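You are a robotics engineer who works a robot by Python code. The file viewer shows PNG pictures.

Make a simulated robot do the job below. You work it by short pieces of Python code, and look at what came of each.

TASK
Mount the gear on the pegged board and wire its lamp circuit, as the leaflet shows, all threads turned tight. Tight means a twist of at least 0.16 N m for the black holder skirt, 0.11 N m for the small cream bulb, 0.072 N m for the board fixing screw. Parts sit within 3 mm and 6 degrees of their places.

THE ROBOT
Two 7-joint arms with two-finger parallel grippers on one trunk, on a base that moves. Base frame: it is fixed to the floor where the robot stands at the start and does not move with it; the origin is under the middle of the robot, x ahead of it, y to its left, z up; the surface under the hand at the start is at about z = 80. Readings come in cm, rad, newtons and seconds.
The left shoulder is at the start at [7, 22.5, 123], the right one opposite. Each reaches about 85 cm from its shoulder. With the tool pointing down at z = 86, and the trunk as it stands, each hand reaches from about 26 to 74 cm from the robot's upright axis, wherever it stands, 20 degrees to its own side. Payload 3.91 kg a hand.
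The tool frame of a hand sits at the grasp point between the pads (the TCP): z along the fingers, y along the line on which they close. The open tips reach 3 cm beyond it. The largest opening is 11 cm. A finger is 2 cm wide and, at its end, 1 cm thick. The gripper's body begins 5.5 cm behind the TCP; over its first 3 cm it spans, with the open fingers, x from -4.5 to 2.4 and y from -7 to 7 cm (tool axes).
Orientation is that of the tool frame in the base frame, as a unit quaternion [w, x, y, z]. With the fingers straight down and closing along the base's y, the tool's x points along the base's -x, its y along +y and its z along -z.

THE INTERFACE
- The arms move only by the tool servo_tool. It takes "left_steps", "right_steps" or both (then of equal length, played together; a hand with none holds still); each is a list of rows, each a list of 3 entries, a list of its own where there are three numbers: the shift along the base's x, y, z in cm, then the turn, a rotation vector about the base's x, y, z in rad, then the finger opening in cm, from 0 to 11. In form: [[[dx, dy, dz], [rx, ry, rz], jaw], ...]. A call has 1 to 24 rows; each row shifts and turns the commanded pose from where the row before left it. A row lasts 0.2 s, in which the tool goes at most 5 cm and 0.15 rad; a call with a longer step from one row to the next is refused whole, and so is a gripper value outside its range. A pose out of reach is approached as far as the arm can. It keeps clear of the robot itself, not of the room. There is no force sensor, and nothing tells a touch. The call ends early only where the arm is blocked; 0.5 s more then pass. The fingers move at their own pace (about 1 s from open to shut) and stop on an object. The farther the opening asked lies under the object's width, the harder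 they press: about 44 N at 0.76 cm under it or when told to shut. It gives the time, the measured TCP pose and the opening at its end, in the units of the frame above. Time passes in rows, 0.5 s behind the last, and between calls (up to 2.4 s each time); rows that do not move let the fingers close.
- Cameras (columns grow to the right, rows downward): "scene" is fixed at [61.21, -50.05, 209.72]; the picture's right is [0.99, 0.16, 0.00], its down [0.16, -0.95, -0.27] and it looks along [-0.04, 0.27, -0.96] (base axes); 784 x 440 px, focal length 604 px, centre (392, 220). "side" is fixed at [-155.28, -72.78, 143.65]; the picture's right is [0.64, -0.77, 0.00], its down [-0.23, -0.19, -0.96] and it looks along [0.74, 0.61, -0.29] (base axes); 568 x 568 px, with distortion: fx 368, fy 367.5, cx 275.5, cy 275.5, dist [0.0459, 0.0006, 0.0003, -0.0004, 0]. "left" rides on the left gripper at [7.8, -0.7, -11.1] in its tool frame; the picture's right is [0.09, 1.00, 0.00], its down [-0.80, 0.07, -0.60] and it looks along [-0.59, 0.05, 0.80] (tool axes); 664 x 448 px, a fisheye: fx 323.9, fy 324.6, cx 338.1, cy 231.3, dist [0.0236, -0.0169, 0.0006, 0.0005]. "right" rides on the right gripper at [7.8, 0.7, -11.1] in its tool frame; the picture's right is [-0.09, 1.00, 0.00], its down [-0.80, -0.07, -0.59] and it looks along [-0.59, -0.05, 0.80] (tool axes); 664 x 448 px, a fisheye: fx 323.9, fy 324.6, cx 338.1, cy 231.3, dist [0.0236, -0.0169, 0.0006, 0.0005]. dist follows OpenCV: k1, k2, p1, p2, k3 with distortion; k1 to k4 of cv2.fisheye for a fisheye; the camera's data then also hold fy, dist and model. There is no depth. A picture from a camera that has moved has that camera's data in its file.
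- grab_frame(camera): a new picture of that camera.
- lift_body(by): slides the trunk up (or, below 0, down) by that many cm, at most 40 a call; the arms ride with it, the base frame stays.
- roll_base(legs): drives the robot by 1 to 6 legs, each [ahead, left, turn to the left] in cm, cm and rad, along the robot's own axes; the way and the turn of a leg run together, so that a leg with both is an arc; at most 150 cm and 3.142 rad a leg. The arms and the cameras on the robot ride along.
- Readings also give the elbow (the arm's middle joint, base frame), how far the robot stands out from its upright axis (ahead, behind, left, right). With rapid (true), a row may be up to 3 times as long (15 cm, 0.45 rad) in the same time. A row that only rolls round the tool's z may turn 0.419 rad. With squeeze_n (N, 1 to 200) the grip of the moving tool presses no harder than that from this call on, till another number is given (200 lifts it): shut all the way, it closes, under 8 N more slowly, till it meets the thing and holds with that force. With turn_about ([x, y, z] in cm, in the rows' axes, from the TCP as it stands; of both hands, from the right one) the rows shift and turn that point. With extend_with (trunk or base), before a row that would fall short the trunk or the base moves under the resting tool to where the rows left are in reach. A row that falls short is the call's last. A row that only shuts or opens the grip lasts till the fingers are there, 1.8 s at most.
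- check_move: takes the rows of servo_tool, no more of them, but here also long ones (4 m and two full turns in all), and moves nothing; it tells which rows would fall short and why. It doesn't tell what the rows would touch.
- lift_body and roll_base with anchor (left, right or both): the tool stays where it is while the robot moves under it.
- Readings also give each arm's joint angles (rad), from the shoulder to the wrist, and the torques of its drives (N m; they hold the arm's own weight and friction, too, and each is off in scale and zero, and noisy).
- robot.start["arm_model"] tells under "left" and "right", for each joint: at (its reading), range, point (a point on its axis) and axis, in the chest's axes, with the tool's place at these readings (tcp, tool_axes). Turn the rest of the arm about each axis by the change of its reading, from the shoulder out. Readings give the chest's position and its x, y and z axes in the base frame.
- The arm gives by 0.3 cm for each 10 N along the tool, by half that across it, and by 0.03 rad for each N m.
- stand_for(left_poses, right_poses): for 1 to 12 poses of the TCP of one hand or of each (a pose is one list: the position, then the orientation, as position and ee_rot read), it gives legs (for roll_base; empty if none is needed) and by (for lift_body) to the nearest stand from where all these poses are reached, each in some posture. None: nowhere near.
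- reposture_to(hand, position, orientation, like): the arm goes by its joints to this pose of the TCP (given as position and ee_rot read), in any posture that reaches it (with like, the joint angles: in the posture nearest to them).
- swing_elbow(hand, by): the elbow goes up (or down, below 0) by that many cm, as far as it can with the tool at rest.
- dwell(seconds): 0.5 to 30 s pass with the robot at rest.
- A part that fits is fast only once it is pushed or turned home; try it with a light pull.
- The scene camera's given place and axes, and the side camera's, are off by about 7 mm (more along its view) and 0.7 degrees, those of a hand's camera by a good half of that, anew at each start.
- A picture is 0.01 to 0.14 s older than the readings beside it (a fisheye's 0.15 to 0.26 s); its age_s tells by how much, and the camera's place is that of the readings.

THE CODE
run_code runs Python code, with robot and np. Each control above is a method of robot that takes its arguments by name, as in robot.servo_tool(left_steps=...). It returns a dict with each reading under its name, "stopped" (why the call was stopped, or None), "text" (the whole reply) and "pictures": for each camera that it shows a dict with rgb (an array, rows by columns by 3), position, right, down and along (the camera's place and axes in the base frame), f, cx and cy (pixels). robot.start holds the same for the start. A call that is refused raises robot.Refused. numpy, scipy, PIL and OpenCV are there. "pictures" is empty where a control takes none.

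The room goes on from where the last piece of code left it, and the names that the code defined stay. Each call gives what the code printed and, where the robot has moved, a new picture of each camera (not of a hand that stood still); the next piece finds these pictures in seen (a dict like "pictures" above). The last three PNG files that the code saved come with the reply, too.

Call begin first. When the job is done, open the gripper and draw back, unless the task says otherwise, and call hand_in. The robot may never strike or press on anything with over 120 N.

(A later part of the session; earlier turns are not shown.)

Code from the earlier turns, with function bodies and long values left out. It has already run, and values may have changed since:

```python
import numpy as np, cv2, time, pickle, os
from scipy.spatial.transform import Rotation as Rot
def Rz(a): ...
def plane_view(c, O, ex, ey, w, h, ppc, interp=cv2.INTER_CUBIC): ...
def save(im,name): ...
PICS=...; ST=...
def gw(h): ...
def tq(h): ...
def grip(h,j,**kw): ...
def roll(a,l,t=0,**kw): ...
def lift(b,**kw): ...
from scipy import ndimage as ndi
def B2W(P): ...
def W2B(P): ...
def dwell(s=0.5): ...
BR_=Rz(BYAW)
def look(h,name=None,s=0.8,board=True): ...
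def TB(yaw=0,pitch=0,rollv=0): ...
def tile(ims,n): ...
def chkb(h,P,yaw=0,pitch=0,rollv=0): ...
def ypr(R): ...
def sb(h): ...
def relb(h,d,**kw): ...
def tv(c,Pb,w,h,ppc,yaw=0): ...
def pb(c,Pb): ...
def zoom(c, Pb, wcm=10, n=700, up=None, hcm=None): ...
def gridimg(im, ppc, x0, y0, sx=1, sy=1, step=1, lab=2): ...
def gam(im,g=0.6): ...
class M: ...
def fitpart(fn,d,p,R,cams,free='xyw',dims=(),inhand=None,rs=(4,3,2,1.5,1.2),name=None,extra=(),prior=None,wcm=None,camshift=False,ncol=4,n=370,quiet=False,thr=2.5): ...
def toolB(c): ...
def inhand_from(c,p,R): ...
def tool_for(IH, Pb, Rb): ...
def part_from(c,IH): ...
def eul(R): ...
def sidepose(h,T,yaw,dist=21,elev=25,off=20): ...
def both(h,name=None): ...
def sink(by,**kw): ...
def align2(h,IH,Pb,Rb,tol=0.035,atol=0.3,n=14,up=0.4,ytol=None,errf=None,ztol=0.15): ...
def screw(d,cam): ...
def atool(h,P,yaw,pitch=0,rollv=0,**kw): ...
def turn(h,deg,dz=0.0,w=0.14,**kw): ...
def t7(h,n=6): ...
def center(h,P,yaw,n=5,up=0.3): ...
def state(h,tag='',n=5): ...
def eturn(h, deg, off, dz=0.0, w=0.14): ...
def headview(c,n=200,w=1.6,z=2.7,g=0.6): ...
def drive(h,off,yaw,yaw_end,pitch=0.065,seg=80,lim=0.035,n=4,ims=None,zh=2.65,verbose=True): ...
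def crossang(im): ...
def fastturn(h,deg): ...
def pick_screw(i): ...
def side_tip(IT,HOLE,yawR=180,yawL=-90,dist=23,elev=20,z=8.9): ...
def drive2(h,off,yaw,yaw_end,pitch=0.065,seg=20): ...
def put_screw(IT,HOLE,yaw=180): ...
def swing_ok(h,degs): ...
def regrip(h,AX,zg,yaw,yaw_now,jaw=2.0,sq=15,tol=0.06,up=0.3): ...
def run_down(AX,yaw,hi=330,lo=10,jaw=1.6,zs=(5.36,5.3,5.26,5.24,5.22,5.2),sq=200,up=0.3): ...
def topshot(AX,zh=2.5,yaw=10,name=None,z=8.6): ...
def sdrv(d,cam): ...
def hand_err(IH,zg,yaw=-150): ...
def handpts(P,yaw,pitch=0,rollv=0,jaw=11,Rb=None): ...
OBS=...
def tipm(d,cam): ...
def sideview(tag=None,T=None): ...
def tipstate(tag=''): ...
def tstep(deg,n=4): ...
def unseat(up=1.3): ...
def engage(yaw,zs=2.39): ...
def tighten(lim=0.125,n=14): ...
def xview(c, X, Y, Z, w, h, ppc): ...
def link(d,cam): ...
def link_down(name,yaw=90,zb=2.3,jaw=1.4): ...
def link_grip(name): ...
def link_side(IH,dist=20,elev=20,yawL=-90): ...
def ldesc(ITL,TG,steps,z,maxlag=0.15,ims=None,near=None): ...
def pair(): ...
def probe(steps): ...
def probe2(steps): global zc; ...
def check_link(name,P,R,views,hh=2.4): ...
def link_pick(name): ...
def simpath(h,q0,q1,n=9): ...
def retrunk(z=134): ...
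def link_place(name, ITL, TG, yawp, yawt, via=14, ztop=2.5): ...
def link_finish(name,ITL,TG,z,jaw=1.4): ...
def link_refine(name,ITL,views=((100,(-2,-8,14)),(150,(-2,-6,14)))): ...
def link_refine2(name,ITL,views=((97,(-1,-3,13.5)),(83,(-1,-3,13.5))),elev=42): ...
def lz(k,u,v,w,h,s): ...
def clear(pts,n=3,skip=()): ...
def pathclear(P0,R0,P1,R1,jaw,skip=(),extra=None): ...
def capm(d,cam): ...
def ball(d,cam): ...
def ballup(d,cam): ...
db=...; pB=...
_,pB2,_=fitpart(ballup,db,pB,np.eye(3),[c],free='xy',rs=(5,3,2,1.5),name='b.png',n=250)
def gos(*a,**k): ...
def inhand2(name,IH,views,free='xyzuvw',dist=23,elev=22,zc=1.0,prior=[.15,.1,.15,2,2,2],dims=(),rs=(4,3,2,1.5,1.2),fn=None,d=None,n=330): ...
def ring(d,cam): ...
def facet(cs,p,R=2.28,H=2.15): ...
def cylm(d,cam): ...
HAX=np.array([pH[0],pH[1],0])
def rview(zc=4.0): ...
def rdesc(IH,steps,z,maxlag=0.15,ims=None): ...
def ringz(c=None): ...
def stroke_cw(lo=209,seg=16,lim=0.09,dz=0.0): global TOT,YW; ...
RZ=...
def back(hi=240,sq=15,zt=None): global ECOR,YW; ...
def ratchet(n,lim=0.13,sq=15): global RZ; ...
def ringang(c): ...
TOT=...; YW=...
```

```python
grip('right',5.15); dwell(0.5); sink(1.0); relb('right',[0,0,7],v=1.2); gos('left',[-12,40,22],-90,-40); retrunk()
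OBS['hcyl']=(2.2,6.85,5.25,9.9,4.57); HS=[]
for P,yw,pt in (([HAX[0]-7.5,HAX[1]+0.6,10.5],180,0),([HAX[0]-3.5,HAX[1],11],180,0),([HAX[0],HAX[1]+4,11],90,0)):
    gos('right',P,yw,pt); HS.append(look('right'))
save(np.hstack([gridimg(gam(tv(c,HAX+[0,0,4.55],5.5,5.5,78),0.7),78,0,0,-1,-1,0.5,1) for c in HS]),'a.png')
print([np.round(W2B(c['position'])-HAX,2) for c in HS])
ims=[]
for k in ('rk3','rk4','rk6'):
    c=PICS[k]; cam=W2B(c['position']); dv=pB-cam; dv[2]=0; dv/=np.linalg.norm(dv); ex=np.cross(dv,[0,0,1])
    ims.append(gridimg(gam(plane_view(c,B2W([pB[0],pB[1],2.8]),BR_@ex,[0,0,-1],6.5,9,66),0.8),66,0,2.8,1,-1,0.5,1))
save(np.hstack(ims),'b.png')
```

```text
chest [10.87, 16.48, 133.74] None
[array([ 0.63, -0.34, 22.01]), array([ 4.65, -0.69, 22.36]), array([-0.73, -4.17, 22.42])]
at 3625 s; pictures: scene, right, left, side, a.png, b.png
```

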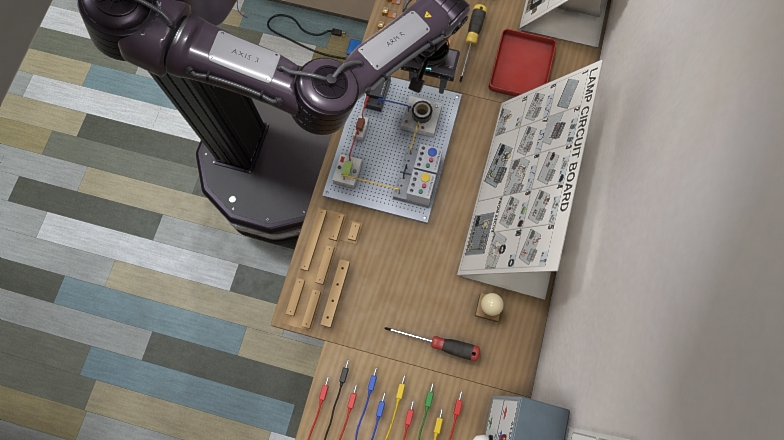

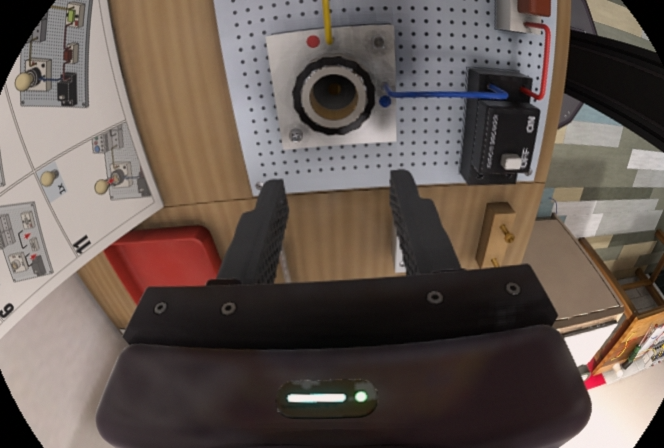

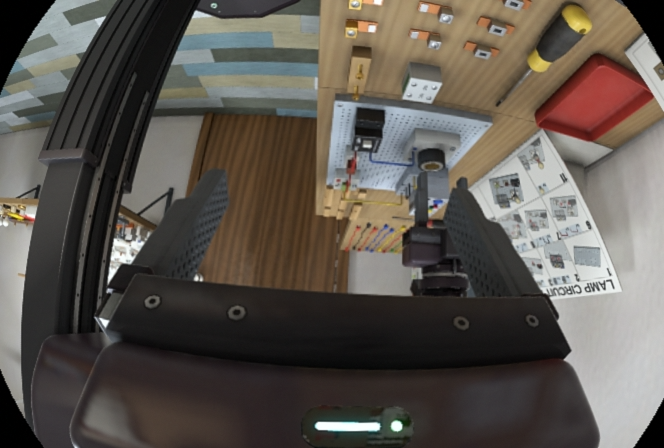

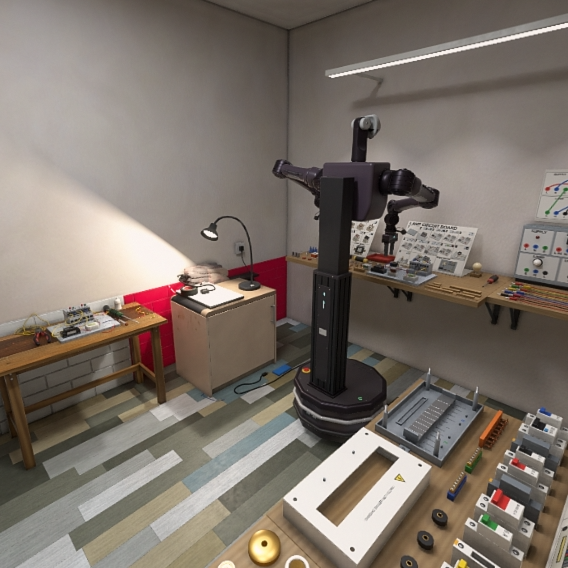

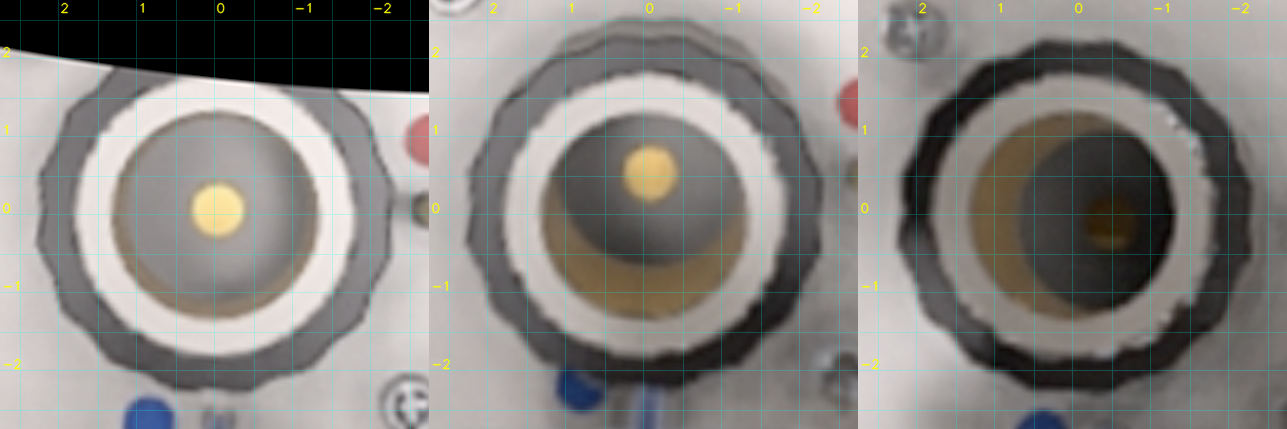

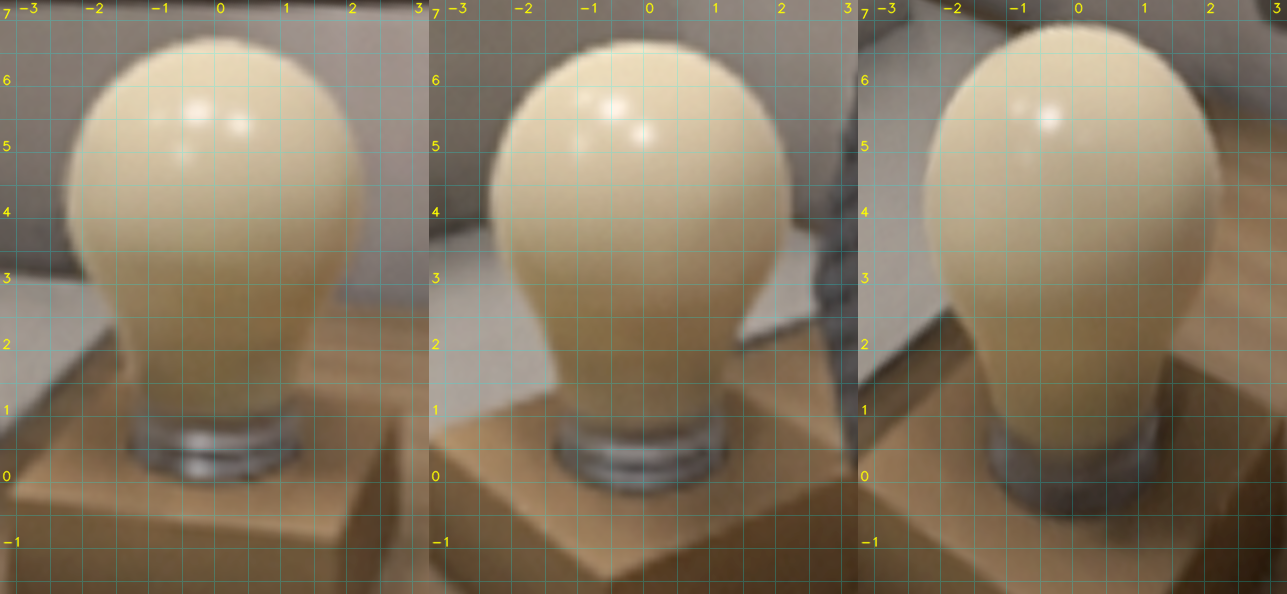

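```python
gos('right',[-2,-12,20],90,0,jaw=6); gos('left',[-13,42,32],-90,-40)
bp=W2B(np.r_[ST['robot x, y, heading'][:2],0]); roll(-33-bp[0],-16-bp[1]); print(W2B(np.r_[ST['robot x, y, heading'][:2],0])); lift(126-ST['chest position'][2],anchor='right'); sb('right'); sb('left')
pB=(pB+pB2)/2; print(pB)
for yw,pt in ((90,0),(90,-10),(70,-10),(50,-10),(110,-10),(70,-15)):
    Rb=BR_.T@TB(yw,pt); P=pB-Rb[:,2]*1.6
    print(yw,pt,clear(handpts(P,yw,pt,jaw=5.6),3,skip=('bulb',)),chkb('right',P,yw,pt)[:60])
```

```text
base [17.07, -10.78, -0.127] stopped None
[-33.463 -16.823 -81.395]
chest [17.56, -10.59, 126.04] None
right B [  7.295 -38.336  20.135] yaw,pitch,roll [89.271 -0.343 -0.304] gw 5.99 q [ 1.871  0.923 -1.859  2.087 -1.433  0.129  1.138] t 3633.9
left B [-3.174 15.568 23.635] yaw,pitch,roll [-90.668 -40.031  -0.045] gw 10.98 q [ 0.771  2.023 -0.983  2.222 -0.942  0.803  0.487] t 3633.9
[ 29.05  -30.469   4.378]
90 0 [(0.57, 'leaflet'), (4.53, 'shelf'), (6.55, 'wall')] every row is in reach
90 -10 [(1.94, 'leaflet'), (4.37, 'shelf'), (4.79, 'panel')] every row is in reach
70 -10 [(1.61, 'leaflet'), (4.37, 'shelf'), (6.51, 'wall')] every row is in reach
50 -10 [(1.58, 'leaflet'), (4.37, 'shelf'), (5.6, 'sdrv')] every row is in reach
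110 -10 [(1.26, 'leaflet'), (4.37, 'shelf'), (4.67, 'wall')] every row is in reach
70 -15 [(2.36, 'leaflet'), (4.31, 'shelf'), (6.25, 'panel')] every row is in reach
at 3634 s; pictures: scene, right, left, side
```

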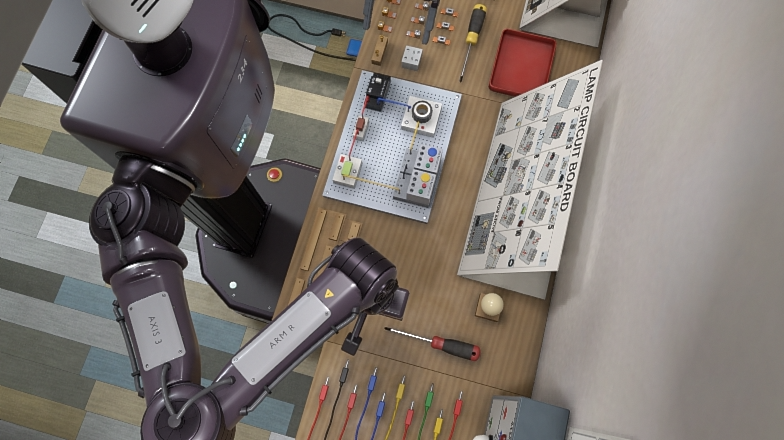

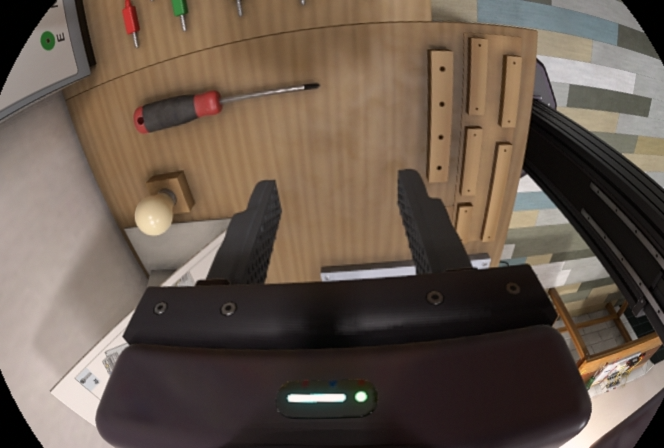

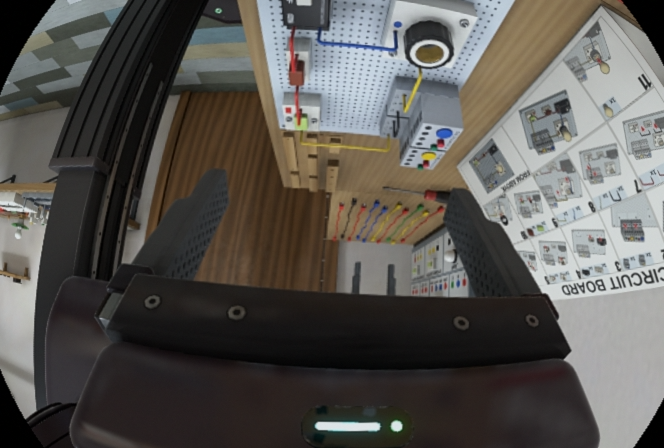

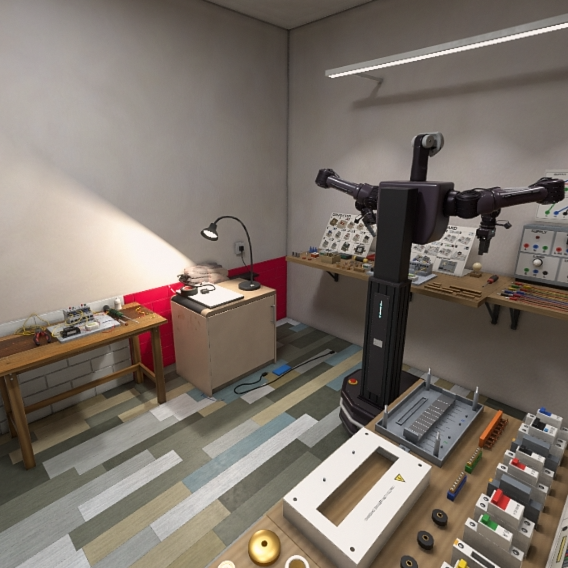

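```python
yw,pt=85,-11; Rb=BR_.T@TB(yw,pt); P=pB-Rb[:,2]*1.3
gos('right',P-Rb[:,2]*8,yw,pt,jaw=6); c=look('right')
_,p1,_=fitpart(ballup,db,pB,np.eye(3),[c],free='xy',rs=(4,3,2,1.5))
gos('right',P-Rb[:,2]*1.0,yw,pt,skip=('bulb',),v=1.2); c=look('right')
_,p2,_=fitpart(ballup,db,pB,np.eye(3),[c],free='xy',rs=(4,3,2,1.5))
pB=(pB+p1+p2)/3; P=pB-Rb[:,2]*1.3
z,c=atool('right',P,yw,pt,tol=0.06,n=10)
_,p3,_=fitpart(ballup,db,pB,np.eye(3),[c],free='xyz',rs=(4,3,2,1.5),name='a.png'); print('in tool',inhand_from(c,p3,np.eye(3))[0])
```

```text
fit p [ 29.135 -30.412   4.378] zxy [-0.  0.  0.] {} sd [0.009 0.012 0.    0.    0.    0.   ] 36/40:0.17
fit p [ 29.03  -30.44    4.378] zxy [-0.  0.  0.] {} sd [0.011 0.011 0.    0.    0.    0.   ] 33/36:0.25
align [0.3  0.16 0.19 0.13 0.09 0.12 0.12 0.15 0.08 0.11 0.15] err [-0.036 -0.149 -0.047] [-0.028  0.093  0.001] dots 0
fit p [ 29.061 -30.367   4.359] zxy [-0.  0.  0.] {} sd [0.009 0.027 0.027 0.    0.    0.   ] 29/36:0.23
in tool [0.092 0.042 1.35 ]
at 3662 s; pictures: scene, right, side, a.png
```

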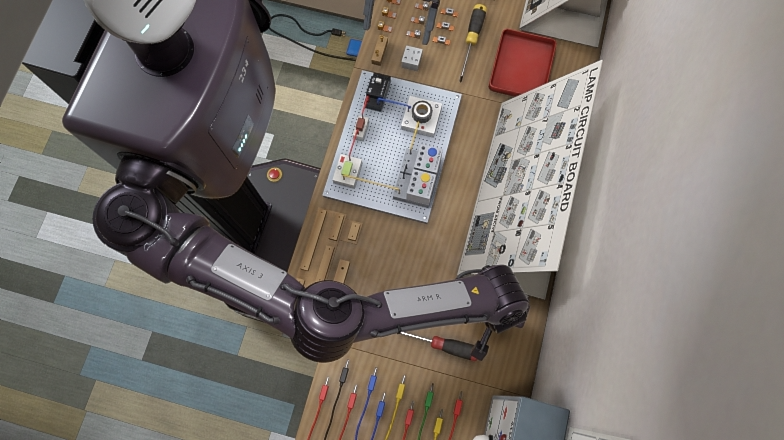

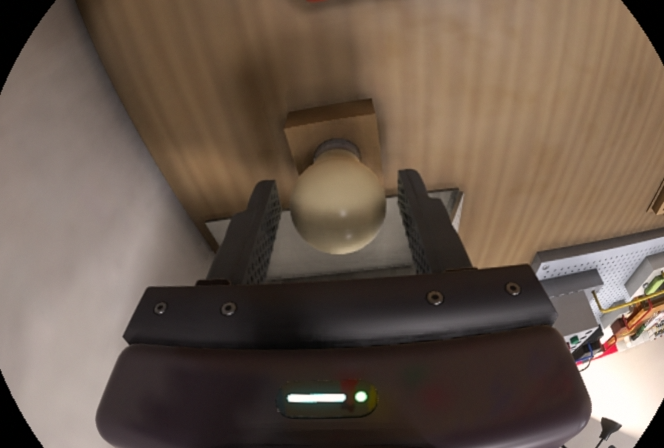

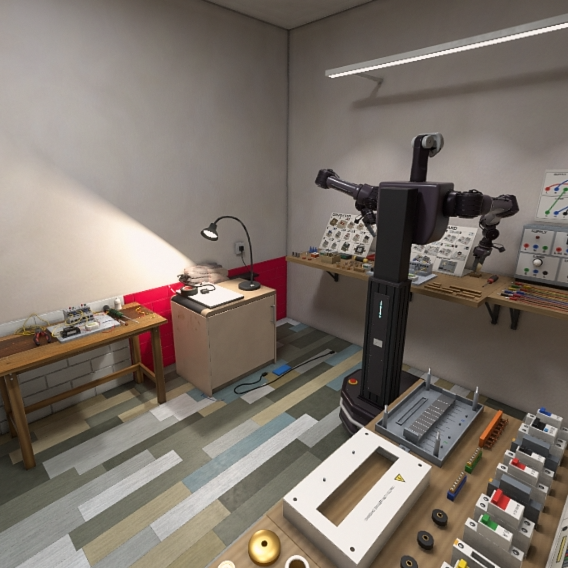

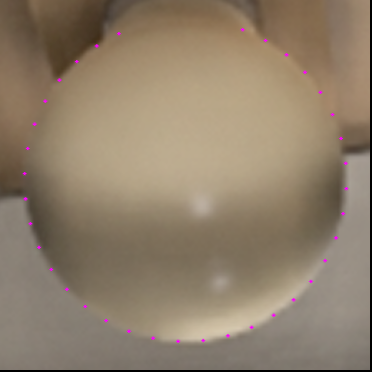

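```python
import inspect
print([m for m in dir(M) if not m.startswith('_')])
print(db,pB)
print(list(OBS.keys()) if isinstance(OBS,dict) else OBS)
print(sb('right'),sb('left'))
a=robot.grab_frame(camera='right')['pictures']['right']; s=robot.grab_frame(camera='scene')['pictures']['scene']
from PIL import Image
Image.fromarray(a['rgb']).save('a.png'); Image.fromarray(s['rgb']).save('b.png')
```

```text
['box', 'circle', 'cyl', 'line', 'prism', 'pts', 'rect', 'rod', 'side', 'solid', 'sphere']
box (s, x0, x1, y0, y1, z0, z1, n=10, nz=4, bottom=True)
circle (s, x, y, z, r, n=12)
cyl (s, x, y, r, z0, z1, n=16, ns=4, bottom=True, top=True)
line (s, a, b, n=10, m=0.08)
prism (s, prof, a0, a1, axis=1, n=10)
pts (s)
rect (s, x0, x1, y0, y1, z, n=10)
rod (s, a, b, r, n=10, m=0.08)
side (s, x, y, r, z0, z1, n=5, r1=None)
solid (s, x0, x1, y0, y1, z0, z1)
sphere (s, c, r, n=30)
{'r': np.float64(2.248586571821462)} [ 29.072 -30.44    4.378]
['shelf', 'board', 'rel_lo', 'rel_hi', 'mcb_lo', 'mcb_hi', 'lever', 'fuseb', 'sw', 'holder', 'hcyl', 'racks', 'bulb', 'sred', 'lred', 'black', 'lyel', 'blue', 'syel', 'wall', 'panel', 'sdrv', 'rockerm', 'screws', 'cartm']
right B [ 29.11  -30.521   5.755] yaw,pitch,roll [ 85.066 -11.096  -0.072] gw 5.99 q [ 1.513  0.243 -2.023  0.848 -1.03   0.394  0.78 ] t 3661.7
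left B [-3.222 15.553 23.465] yaw,pitch,roll [-90.74  -40.002  -0.019] gw 10.98 q [ 0.777  2.028 -0.979  2.227 -0.944  0.806  0.492] t 3661.7
None None
at 3662 s; pictures: a.png, b.png
```

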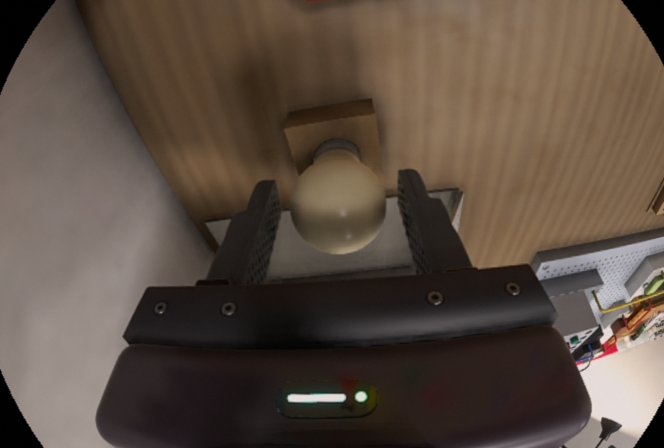

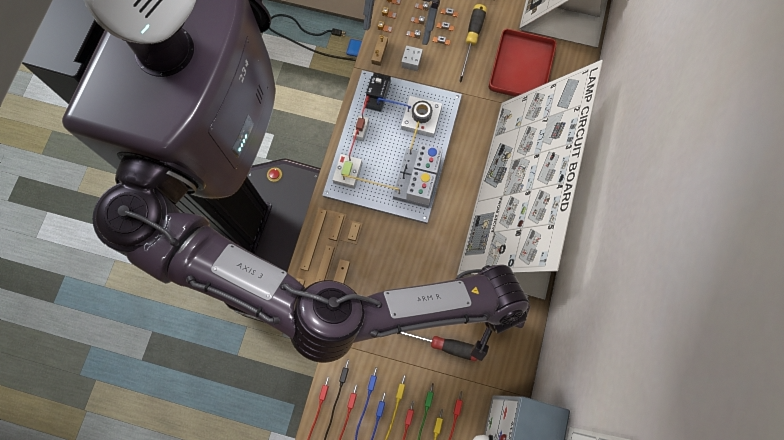

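```python
grip('right',0,squeeze_n=7); dwell(1.0); print(gw('right'),np.round(tq('right'),2))
grip('right',0,squeeze_n=12); dwell(0.6); print(gw('right'),np.round(tq('right'),2))
c=look('right',s=0.5); Image.fromarray(c['rgb']).save('a.png'); sb('right')
```

```text
4.36 [20.83  1.97  4.35 -2.21  0.28  0.17 -0.03]
4.36 [20.76  2.19  4.35 -2.39  0.28  0.17 -0.01]
right B [ 29.149 -30.507   5.755] yaw,pitch,roll [ 85.059 -11.184  -0.144] gw 4.36 q [ 1.513  0.243 -2.023  0.845 -1.03   0.396  0.777] t 3665.8
at 3666 s; pictures: scene, right, side, a.png
```

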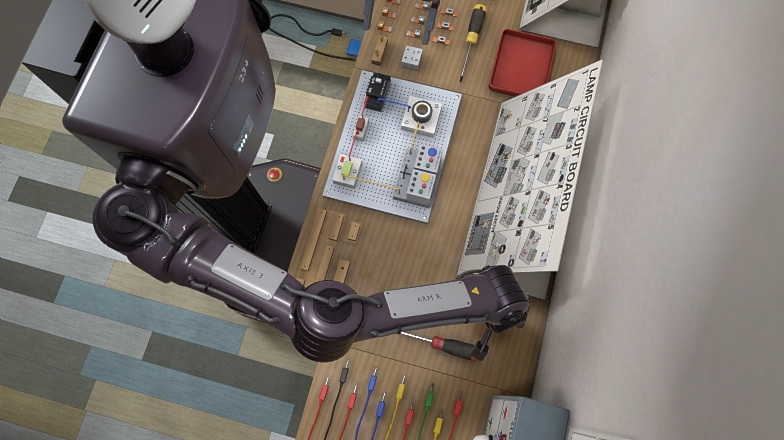

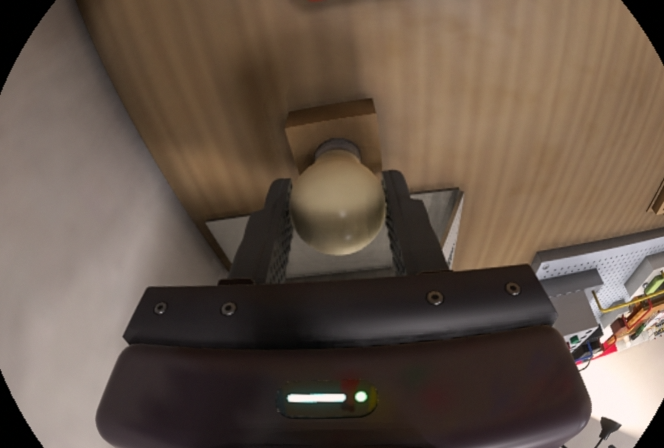

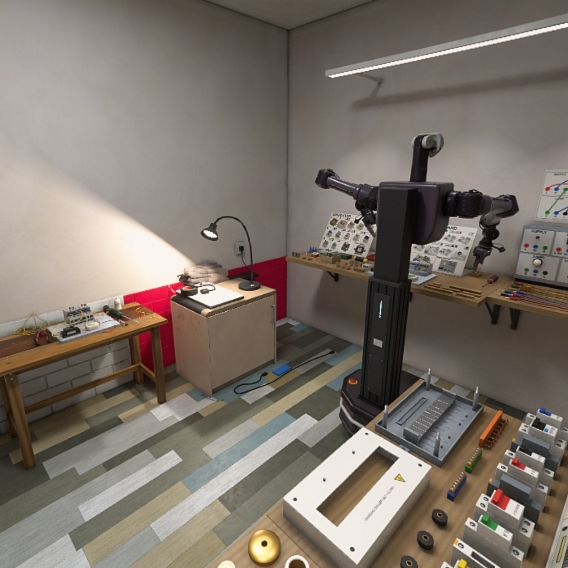

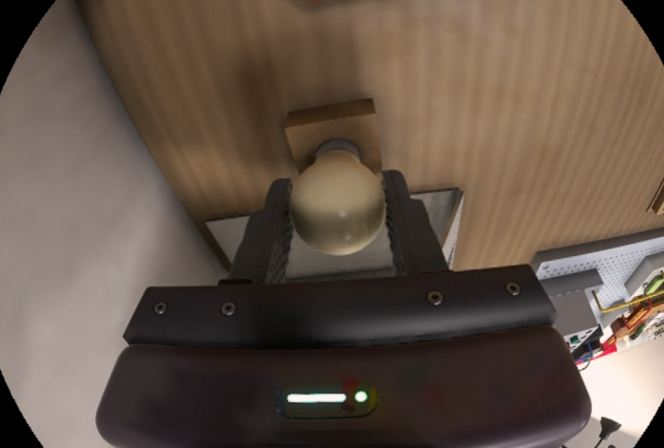

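```python
c0=c
IHb=inhand_from(c0,pB,np.eye(3)); print(IHb[0])
ims=[]
for s in (0.5,1.0,1.5):
    sink(s); c=look('right',s=0.5); sb('right'); ims.append(c['rgb'][60:300,220:460])
save(tile([cv2.resize(i,None,fx=2,fy=2) for i in ims],3),'a.png')
```

```text
[0.174 0.063 1.309]
right B [ 29.237 -30.578   6.355] yaw,pitch,roll [ 85.074 -11.169   0.016] gw 4.36 q [ 1.522  0.237 -2.049  0.848 -1.011  0.415  0.794] t 3667.1
right B [ 29.095 -30.664   7.185] yaw,pitch,roll [ 85.059 -11.184  -0.144] gw 4.36 q [ 1.524  0.241 -2.054  0.855 -1.005  0.417  0.799] t 3668.5
right B [ 29.168 -30.495   8.785] yaw,pitch,roll [ 85.059 -11.184  -0.144] gw 4.36 q [ 1.525  0.239 -2.058  0.855 -1.004  0.419  0.801] t 3669.9
at 3670 s; pictures: scene, right, left, side, a.png
```

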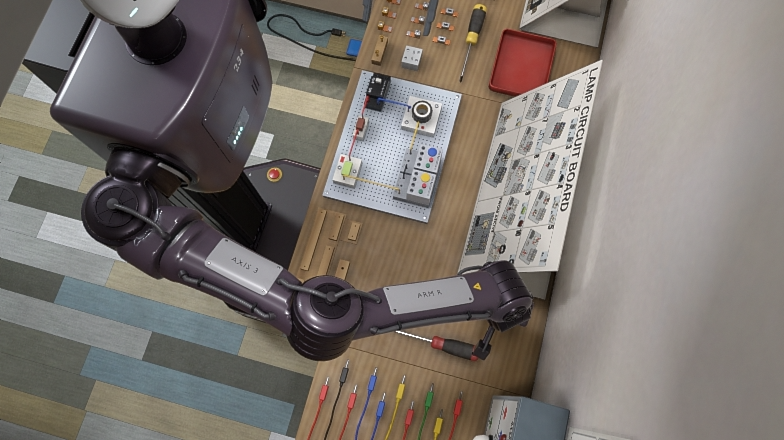

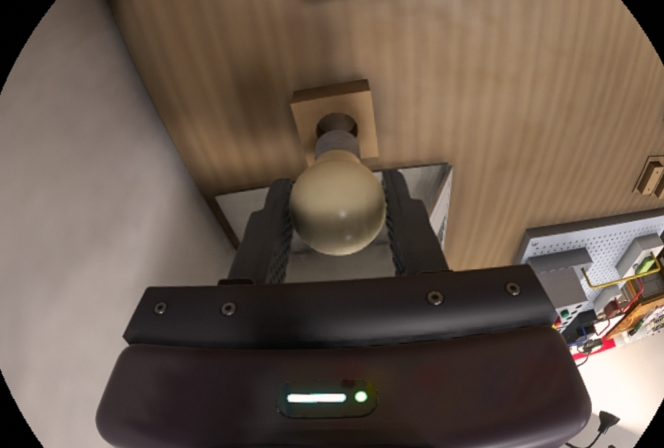

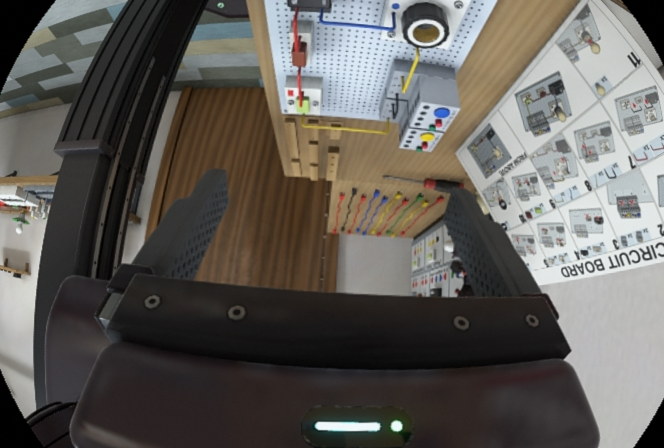

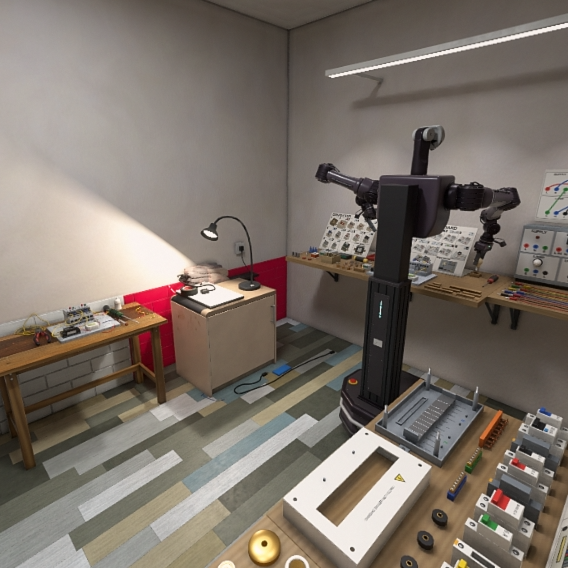

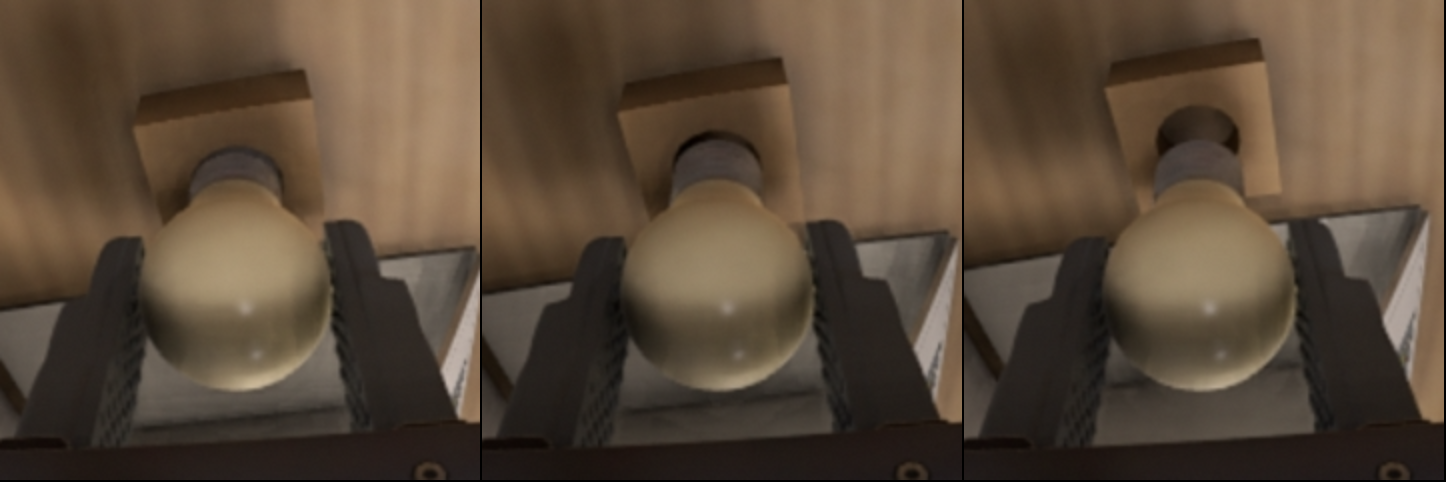

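```python
sink(2.0); sb('right')
gos('right',np.array([24,-31.5,13.0]),85,-11.1,skip=('bulb',),v=1.5,mg=1.0); sb('right')
retrunk(134); sb('right')
gos('right',np.array([12,-31,20.0]),85,-11.1,skip=('bulb',),v=2); sb('right')
c=look('right',s=0.5); print(W2B(np.r_[ST['robot x, y, heading'][:2],0])); print(ST.keys())
```

```text
right B [ 29.057 -30.587  10.705] yaw,pitch,roll [ 85.074 -11.169   0.016] gw 4.36 q [ 1.522  0.237 -2.049  0.85  -1.009  0.415  0.794] t 3670.9
right B [ 24.034 -31.676  13.035] yaw,pitch,roll [ 85.05  -11.112  -0.232] gw 4.36 q [ 1.583  0.468 -1.965  1.25  -1.045  0.25   0.897] t 3672.2
chest [17.72, -10.59, 133.81] None
right B [ 24.092 -31.468  16.075] yaw,pitch,roll [ 85.074 -11.169   0.016] gw 4.36 q [ 1.599  0.463 -1.984  1.253 -1.035  0.264  0.908] t 3673.2
right B [ 12.048 -31.032  19.785] yaw,pitch,roll [ 85.05  -11.112  -0.232] gw 4.36 q [ 1.672  0.754 -1.92   1.862 -1.1    0.061  1.162] t 3675.0
[-33.462 -16.833 -81.395]
dict_keys(['stopped', 'text', 't', 'left_position', 'left_ee_rot', 'left_grip_width', 'left_joint angles', 'left_joint torques', 'left_elbow', 'right_position', 'right_ee_rot', 'right_grip_width', 'right_joint angles', 'right_joint torques', 'right_elbow', 'trunk travel left (down, up)', 'robot x, y, heading', 'stands out', 'chest position', 'chest axes', 'pictures', 'arm_model', "left joints allow a turn about the tool's z of", 'left hand out of reach, approached as far as the arm can', "right joints allow a turn about the tool's z of", 'right hand out of reach, approached as far as the arm can'])
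at 3676 s; pictures: scene, right, left, side
```

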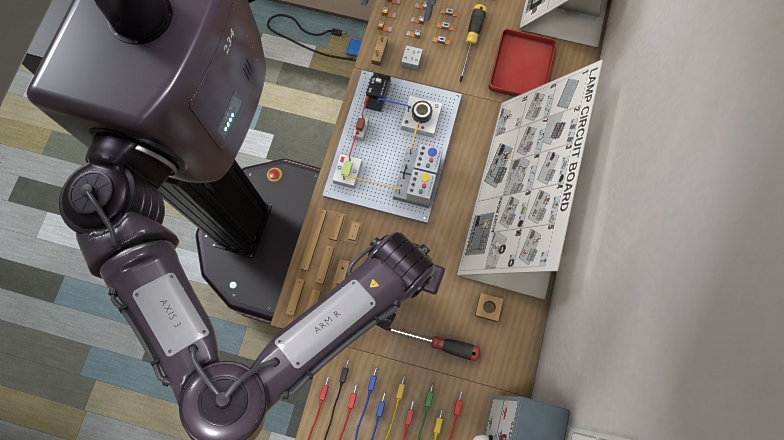

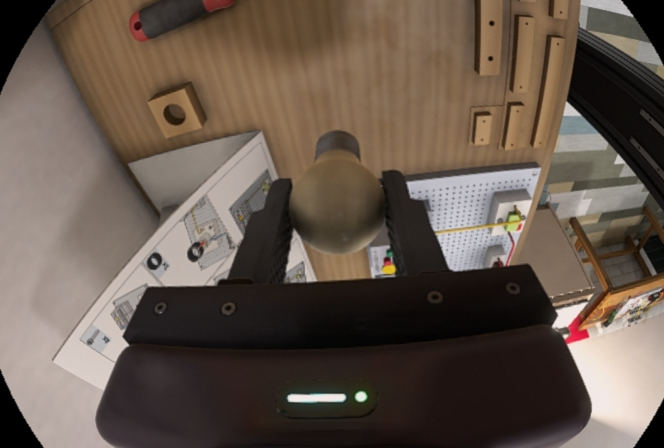

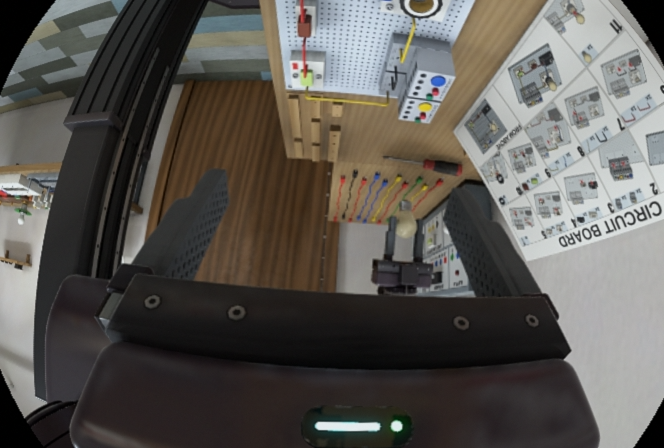

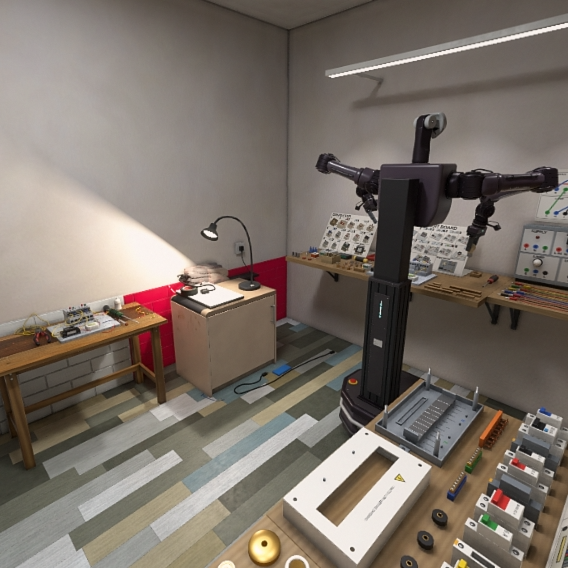

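```python
for k,v in OBS.items(): print(k,np.round(v,1))
gos('right',np.array([12,-31,22.5]),85,-11.1,skip=('bulb',),v=2)
bp=W2B(np.r_[ST['robot x, y, heading'][:2],0]); roll(-43-bp[0],9.6-bp[1]); print(W2B(np.r_[ST['robot x, y, heading'][:2],0]),ST['robot x, y, heading']); sb('right'); sb('left')
```

```text
shelf [-13.   41.  -90.   60.   -1.4]
board [-12.   12.  -15.5  15.5   0. ]
rel_lo [  3.3   6.3 -12.8  -1.2   2.1]
rel_hi [  6.3  11.3 -12.8  -1.2   7.5]
mcb_lo [-8.8 -4.8  6.8 15.   2.1]
mcb_hi [-8.8 -4.8  8.5 13.2  3.7]
lever [-7.8 -5.8  9.6 12.4  4.7]
fuseb [-9.2 -6.8 -1.3  3.7  2.1]
sw [-10.4  -5.5 -12.6  -6.4   2.1]
holder [ 0.7  8.3  3.8 11.4  2.1]
hcyl [2.2 6.8 5.2 9.9 4.6]
racks [-13.   -1.5 -45.  -17.5   1. ]
bulb [ 26.5  31.6 -32.9 -27.9   6.6]
sred [-8.2 -7.8  2.9  7.8  5. ]
lred [-8.2 -7.8 -7.4 -0.5  5. ]
black [ 4.3  4.7 -8.4 -5.6  5. ]
lyel [ -8.2   4.7 -12.  -11.6   5. ]
blue [-5.8  1.6  7.4  7.8  5. ]
syel [ 4.3  4.7 -2.4  4.7  5. ]
wall [ 41.1  60.  -90.   60.  100. ]
panel [ 31.   42.  -90.  -48.4  25. ]
sdrv [  9.   29.6 -42.1 -38.7   2. ]
rockerm [ -8.9  -7.1 -11.1  -7.9   3. ]
screws [-10.2  -5.8 -10.   -9.    2.6]
cartm [-8.8 -7.2 -0.   2.4  4. ]
base [11.1, 17.6, -0.119] stopped None
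[-42.406  10.765 -81.395] [11.1, 17.6, -0.119]
right B [ 2.985 -3.537 22.625] yaw,pitch,roll [ 85.073 -11.008   0.001] gw 4.36 q [ 1.719  0.768 -1.883  1.894 -1.161  0.101  1.197] t 3678.6
left B [-12.338  42.971  31.705] yaw,pitch,roll [-90.125 -39.744   0.002] gw 10.98 q [ 0.782  2.025 -0.979  2.227 -0.949  0.806  0.492] t 3678.6
at 3679 s; pictures: scene, right, left, side
```

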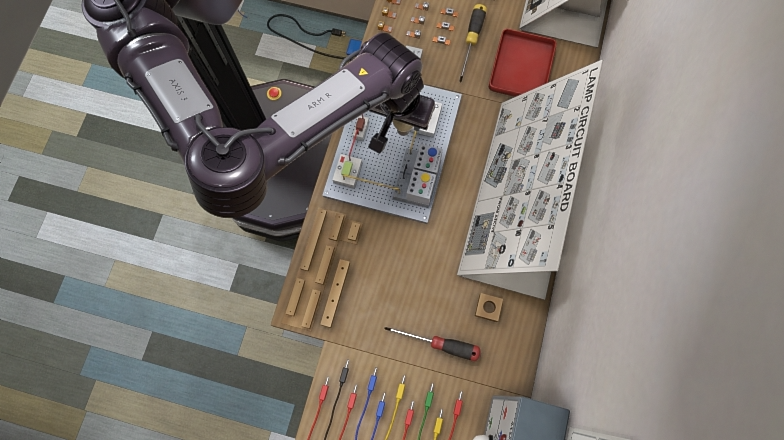

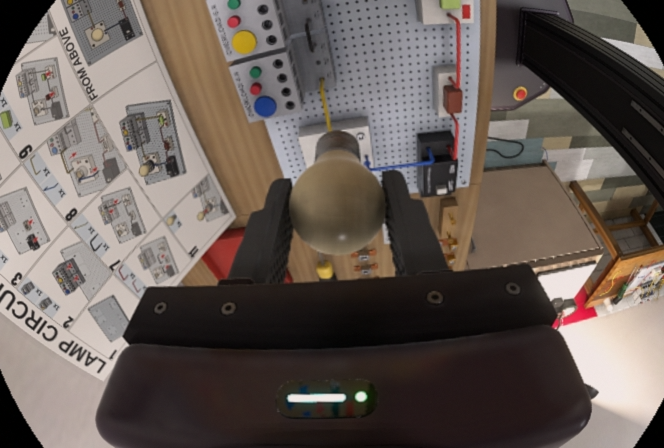

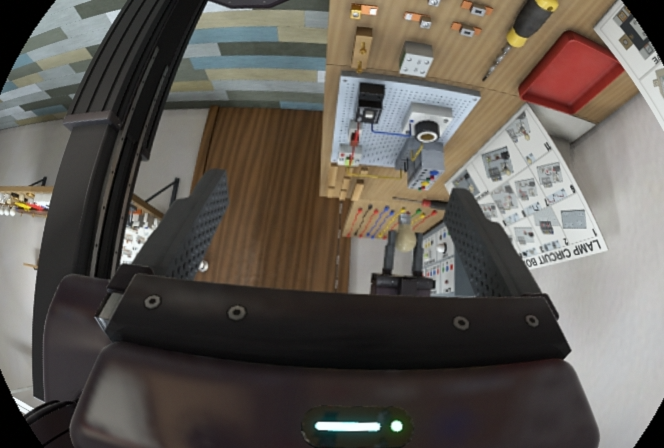

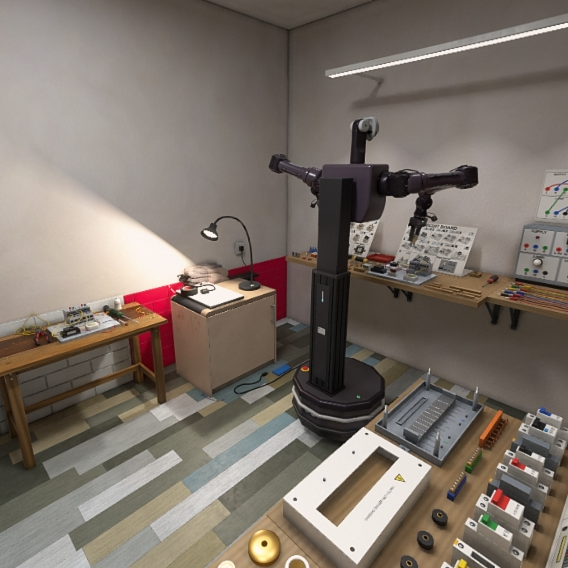

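```python
Rb85=Rz(0)
P,y,p,r_=None,None,None,None
T=tool_for(IHb,HAX+np.array([0,0,13.0]),np.eye(3)); print(T)
```

```text
(array([ 4.584,  7.494, 14.318]), array([[-0.188, -0.981,  0.039],
       [-0.963,  0.192,  0.189],
       [-0.193, -0.002, -0.981]]))
at 3679 s; pictures: none, as the robot has not moved
```

```python
print(ypr(T[1])); print(toolB(c0)); print(ypr(toolB(c0)[1])); print(IHb)
import dis
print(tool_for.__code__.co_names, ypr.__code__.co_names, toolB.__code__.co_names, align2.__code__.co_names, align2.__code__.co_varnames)
print(c0.keys(), c0['nd'])
```

```text
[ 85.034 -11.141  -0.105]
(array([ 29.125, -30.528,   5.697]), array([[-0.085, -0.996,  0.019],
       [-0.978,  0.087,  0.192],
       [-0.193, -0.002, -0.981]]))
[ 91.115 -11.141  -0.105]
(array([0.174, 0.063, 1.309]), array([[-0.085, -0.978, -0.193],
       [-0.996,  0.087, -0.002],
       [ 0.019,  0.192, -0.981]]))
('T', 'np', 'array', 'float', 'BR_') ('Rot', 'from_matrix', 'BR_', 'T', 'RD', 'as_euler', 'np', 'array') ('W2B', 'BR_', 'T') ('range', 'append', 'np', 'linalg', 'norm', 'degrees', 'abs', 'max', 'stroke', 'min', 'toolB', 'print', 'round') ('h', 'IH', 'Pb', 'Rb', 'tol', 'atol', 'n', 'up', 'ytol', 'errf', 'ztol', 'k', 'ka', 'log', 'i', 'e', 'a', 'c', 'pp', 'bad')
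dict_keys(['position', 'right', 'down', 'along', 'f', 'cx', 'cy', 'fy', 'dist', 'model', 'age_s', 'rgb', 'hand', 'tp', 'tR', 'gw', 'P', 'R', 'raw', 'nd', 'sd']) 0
at 3679 s; pictures: none, as the robot has not moved
```

```python
OBS['bulb']=[26.5,31.6,-32.9,-27.9,0.6] if isinstance(OBS['bulb'],list) else (26.5,31.6,-32.9,-27.9,0.6)
gos('right',T[0],85,-11.1,v=2); c=look('right'); pp,pR=part_from(c,IHb); print(pp-HAX,eul(pR),c['nd'])
sp=sidepose('left',pp+[0,0,-3.5],-90,24,18,off=24); print(sp)
gos('left',*sp,v=2.5)
a,b=both('right')
save(tile([gam(zoom(b,pp+[0,0,-3.5],12,600),0.7),gam(zoom(a,pp+[0,0,-2.5],12,600),0.7)],2),'a.png'); print(a['nd'],b['nd'])
```

```text
[ 0.127  0.324 12.978] [ 0.069 -0.374 -0.026] 176
(array([ 5.46 , 17.524, 15.563]), -90, -48)
176 120
at 3686 s; pictures: scene, right, left, side, a.png
```

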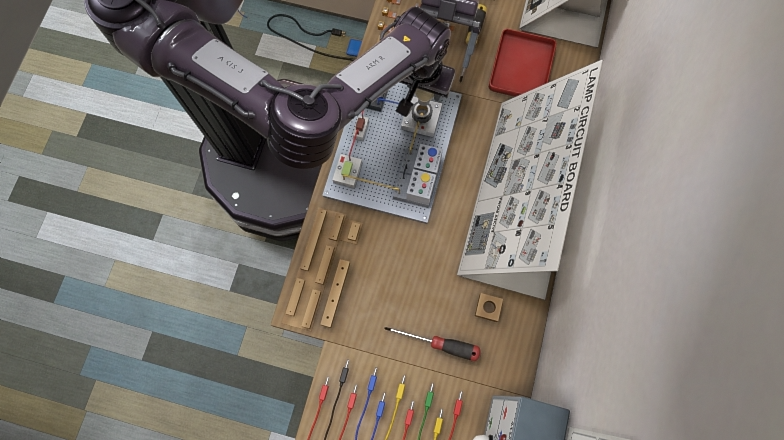

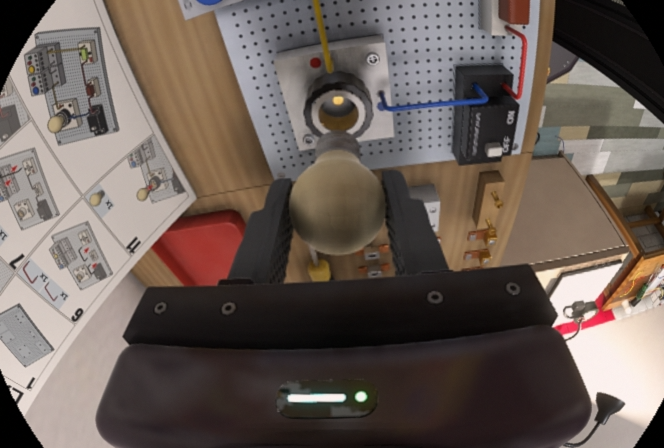

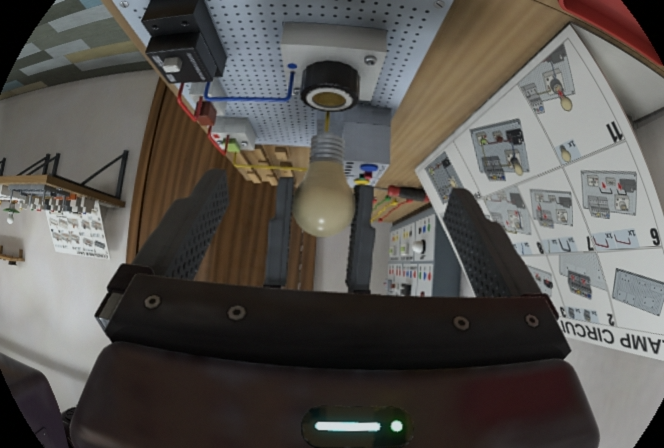

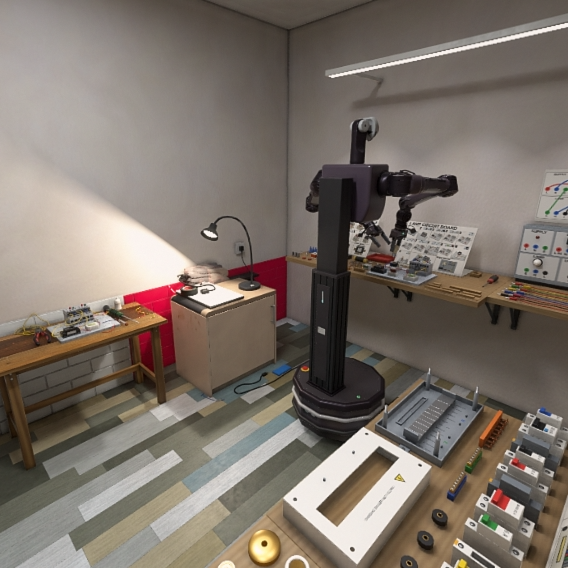

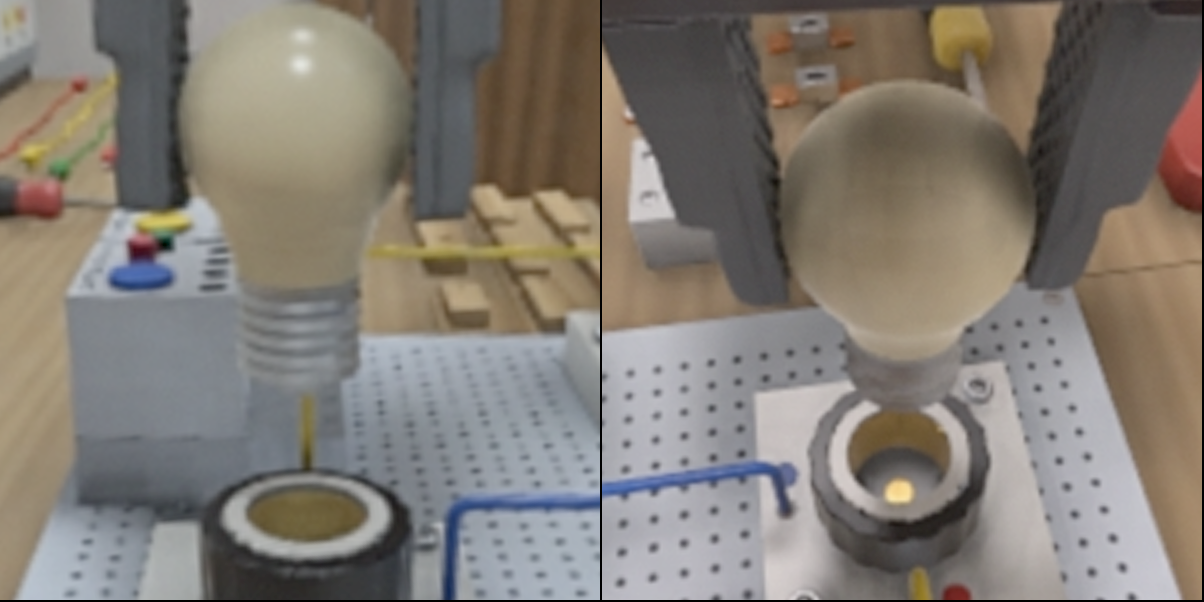

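```python
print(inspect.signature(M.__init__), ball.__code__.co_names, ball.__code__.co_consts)
a1,b1=a,b
T2=tool_for(IHb,HAX+np.array([0,0,13.0]),Rz(np.radians(75)) if False else Rot.from_euler('z',75,degrees=True).as_matrix()); print(T2[0],ypr(T2[1]))
y2=ypr(T2[1])
gos('right',T2[0],y2[0],y2[1],y2[2],v=2); a2,b2=both('right'); pp,pR=part_from(a2,IHb); print(pp-HAX,eul(pR),a2['nd'],b2['nd'])
save(tile([gam(zoom(b2,pp+[0,0,-3.5],12,600),0.7),gam(zoom(a2,pp+[0,0,-2.5],12,600),0.7)],2),'a.png')
```

```text
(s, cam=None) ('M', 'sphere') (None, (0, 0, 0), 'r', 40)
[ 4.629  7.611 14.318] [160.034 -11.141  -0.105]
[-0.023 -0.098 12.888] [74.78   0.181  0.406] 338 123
at 3689 s; pictures: scene, right, side, a.png
```

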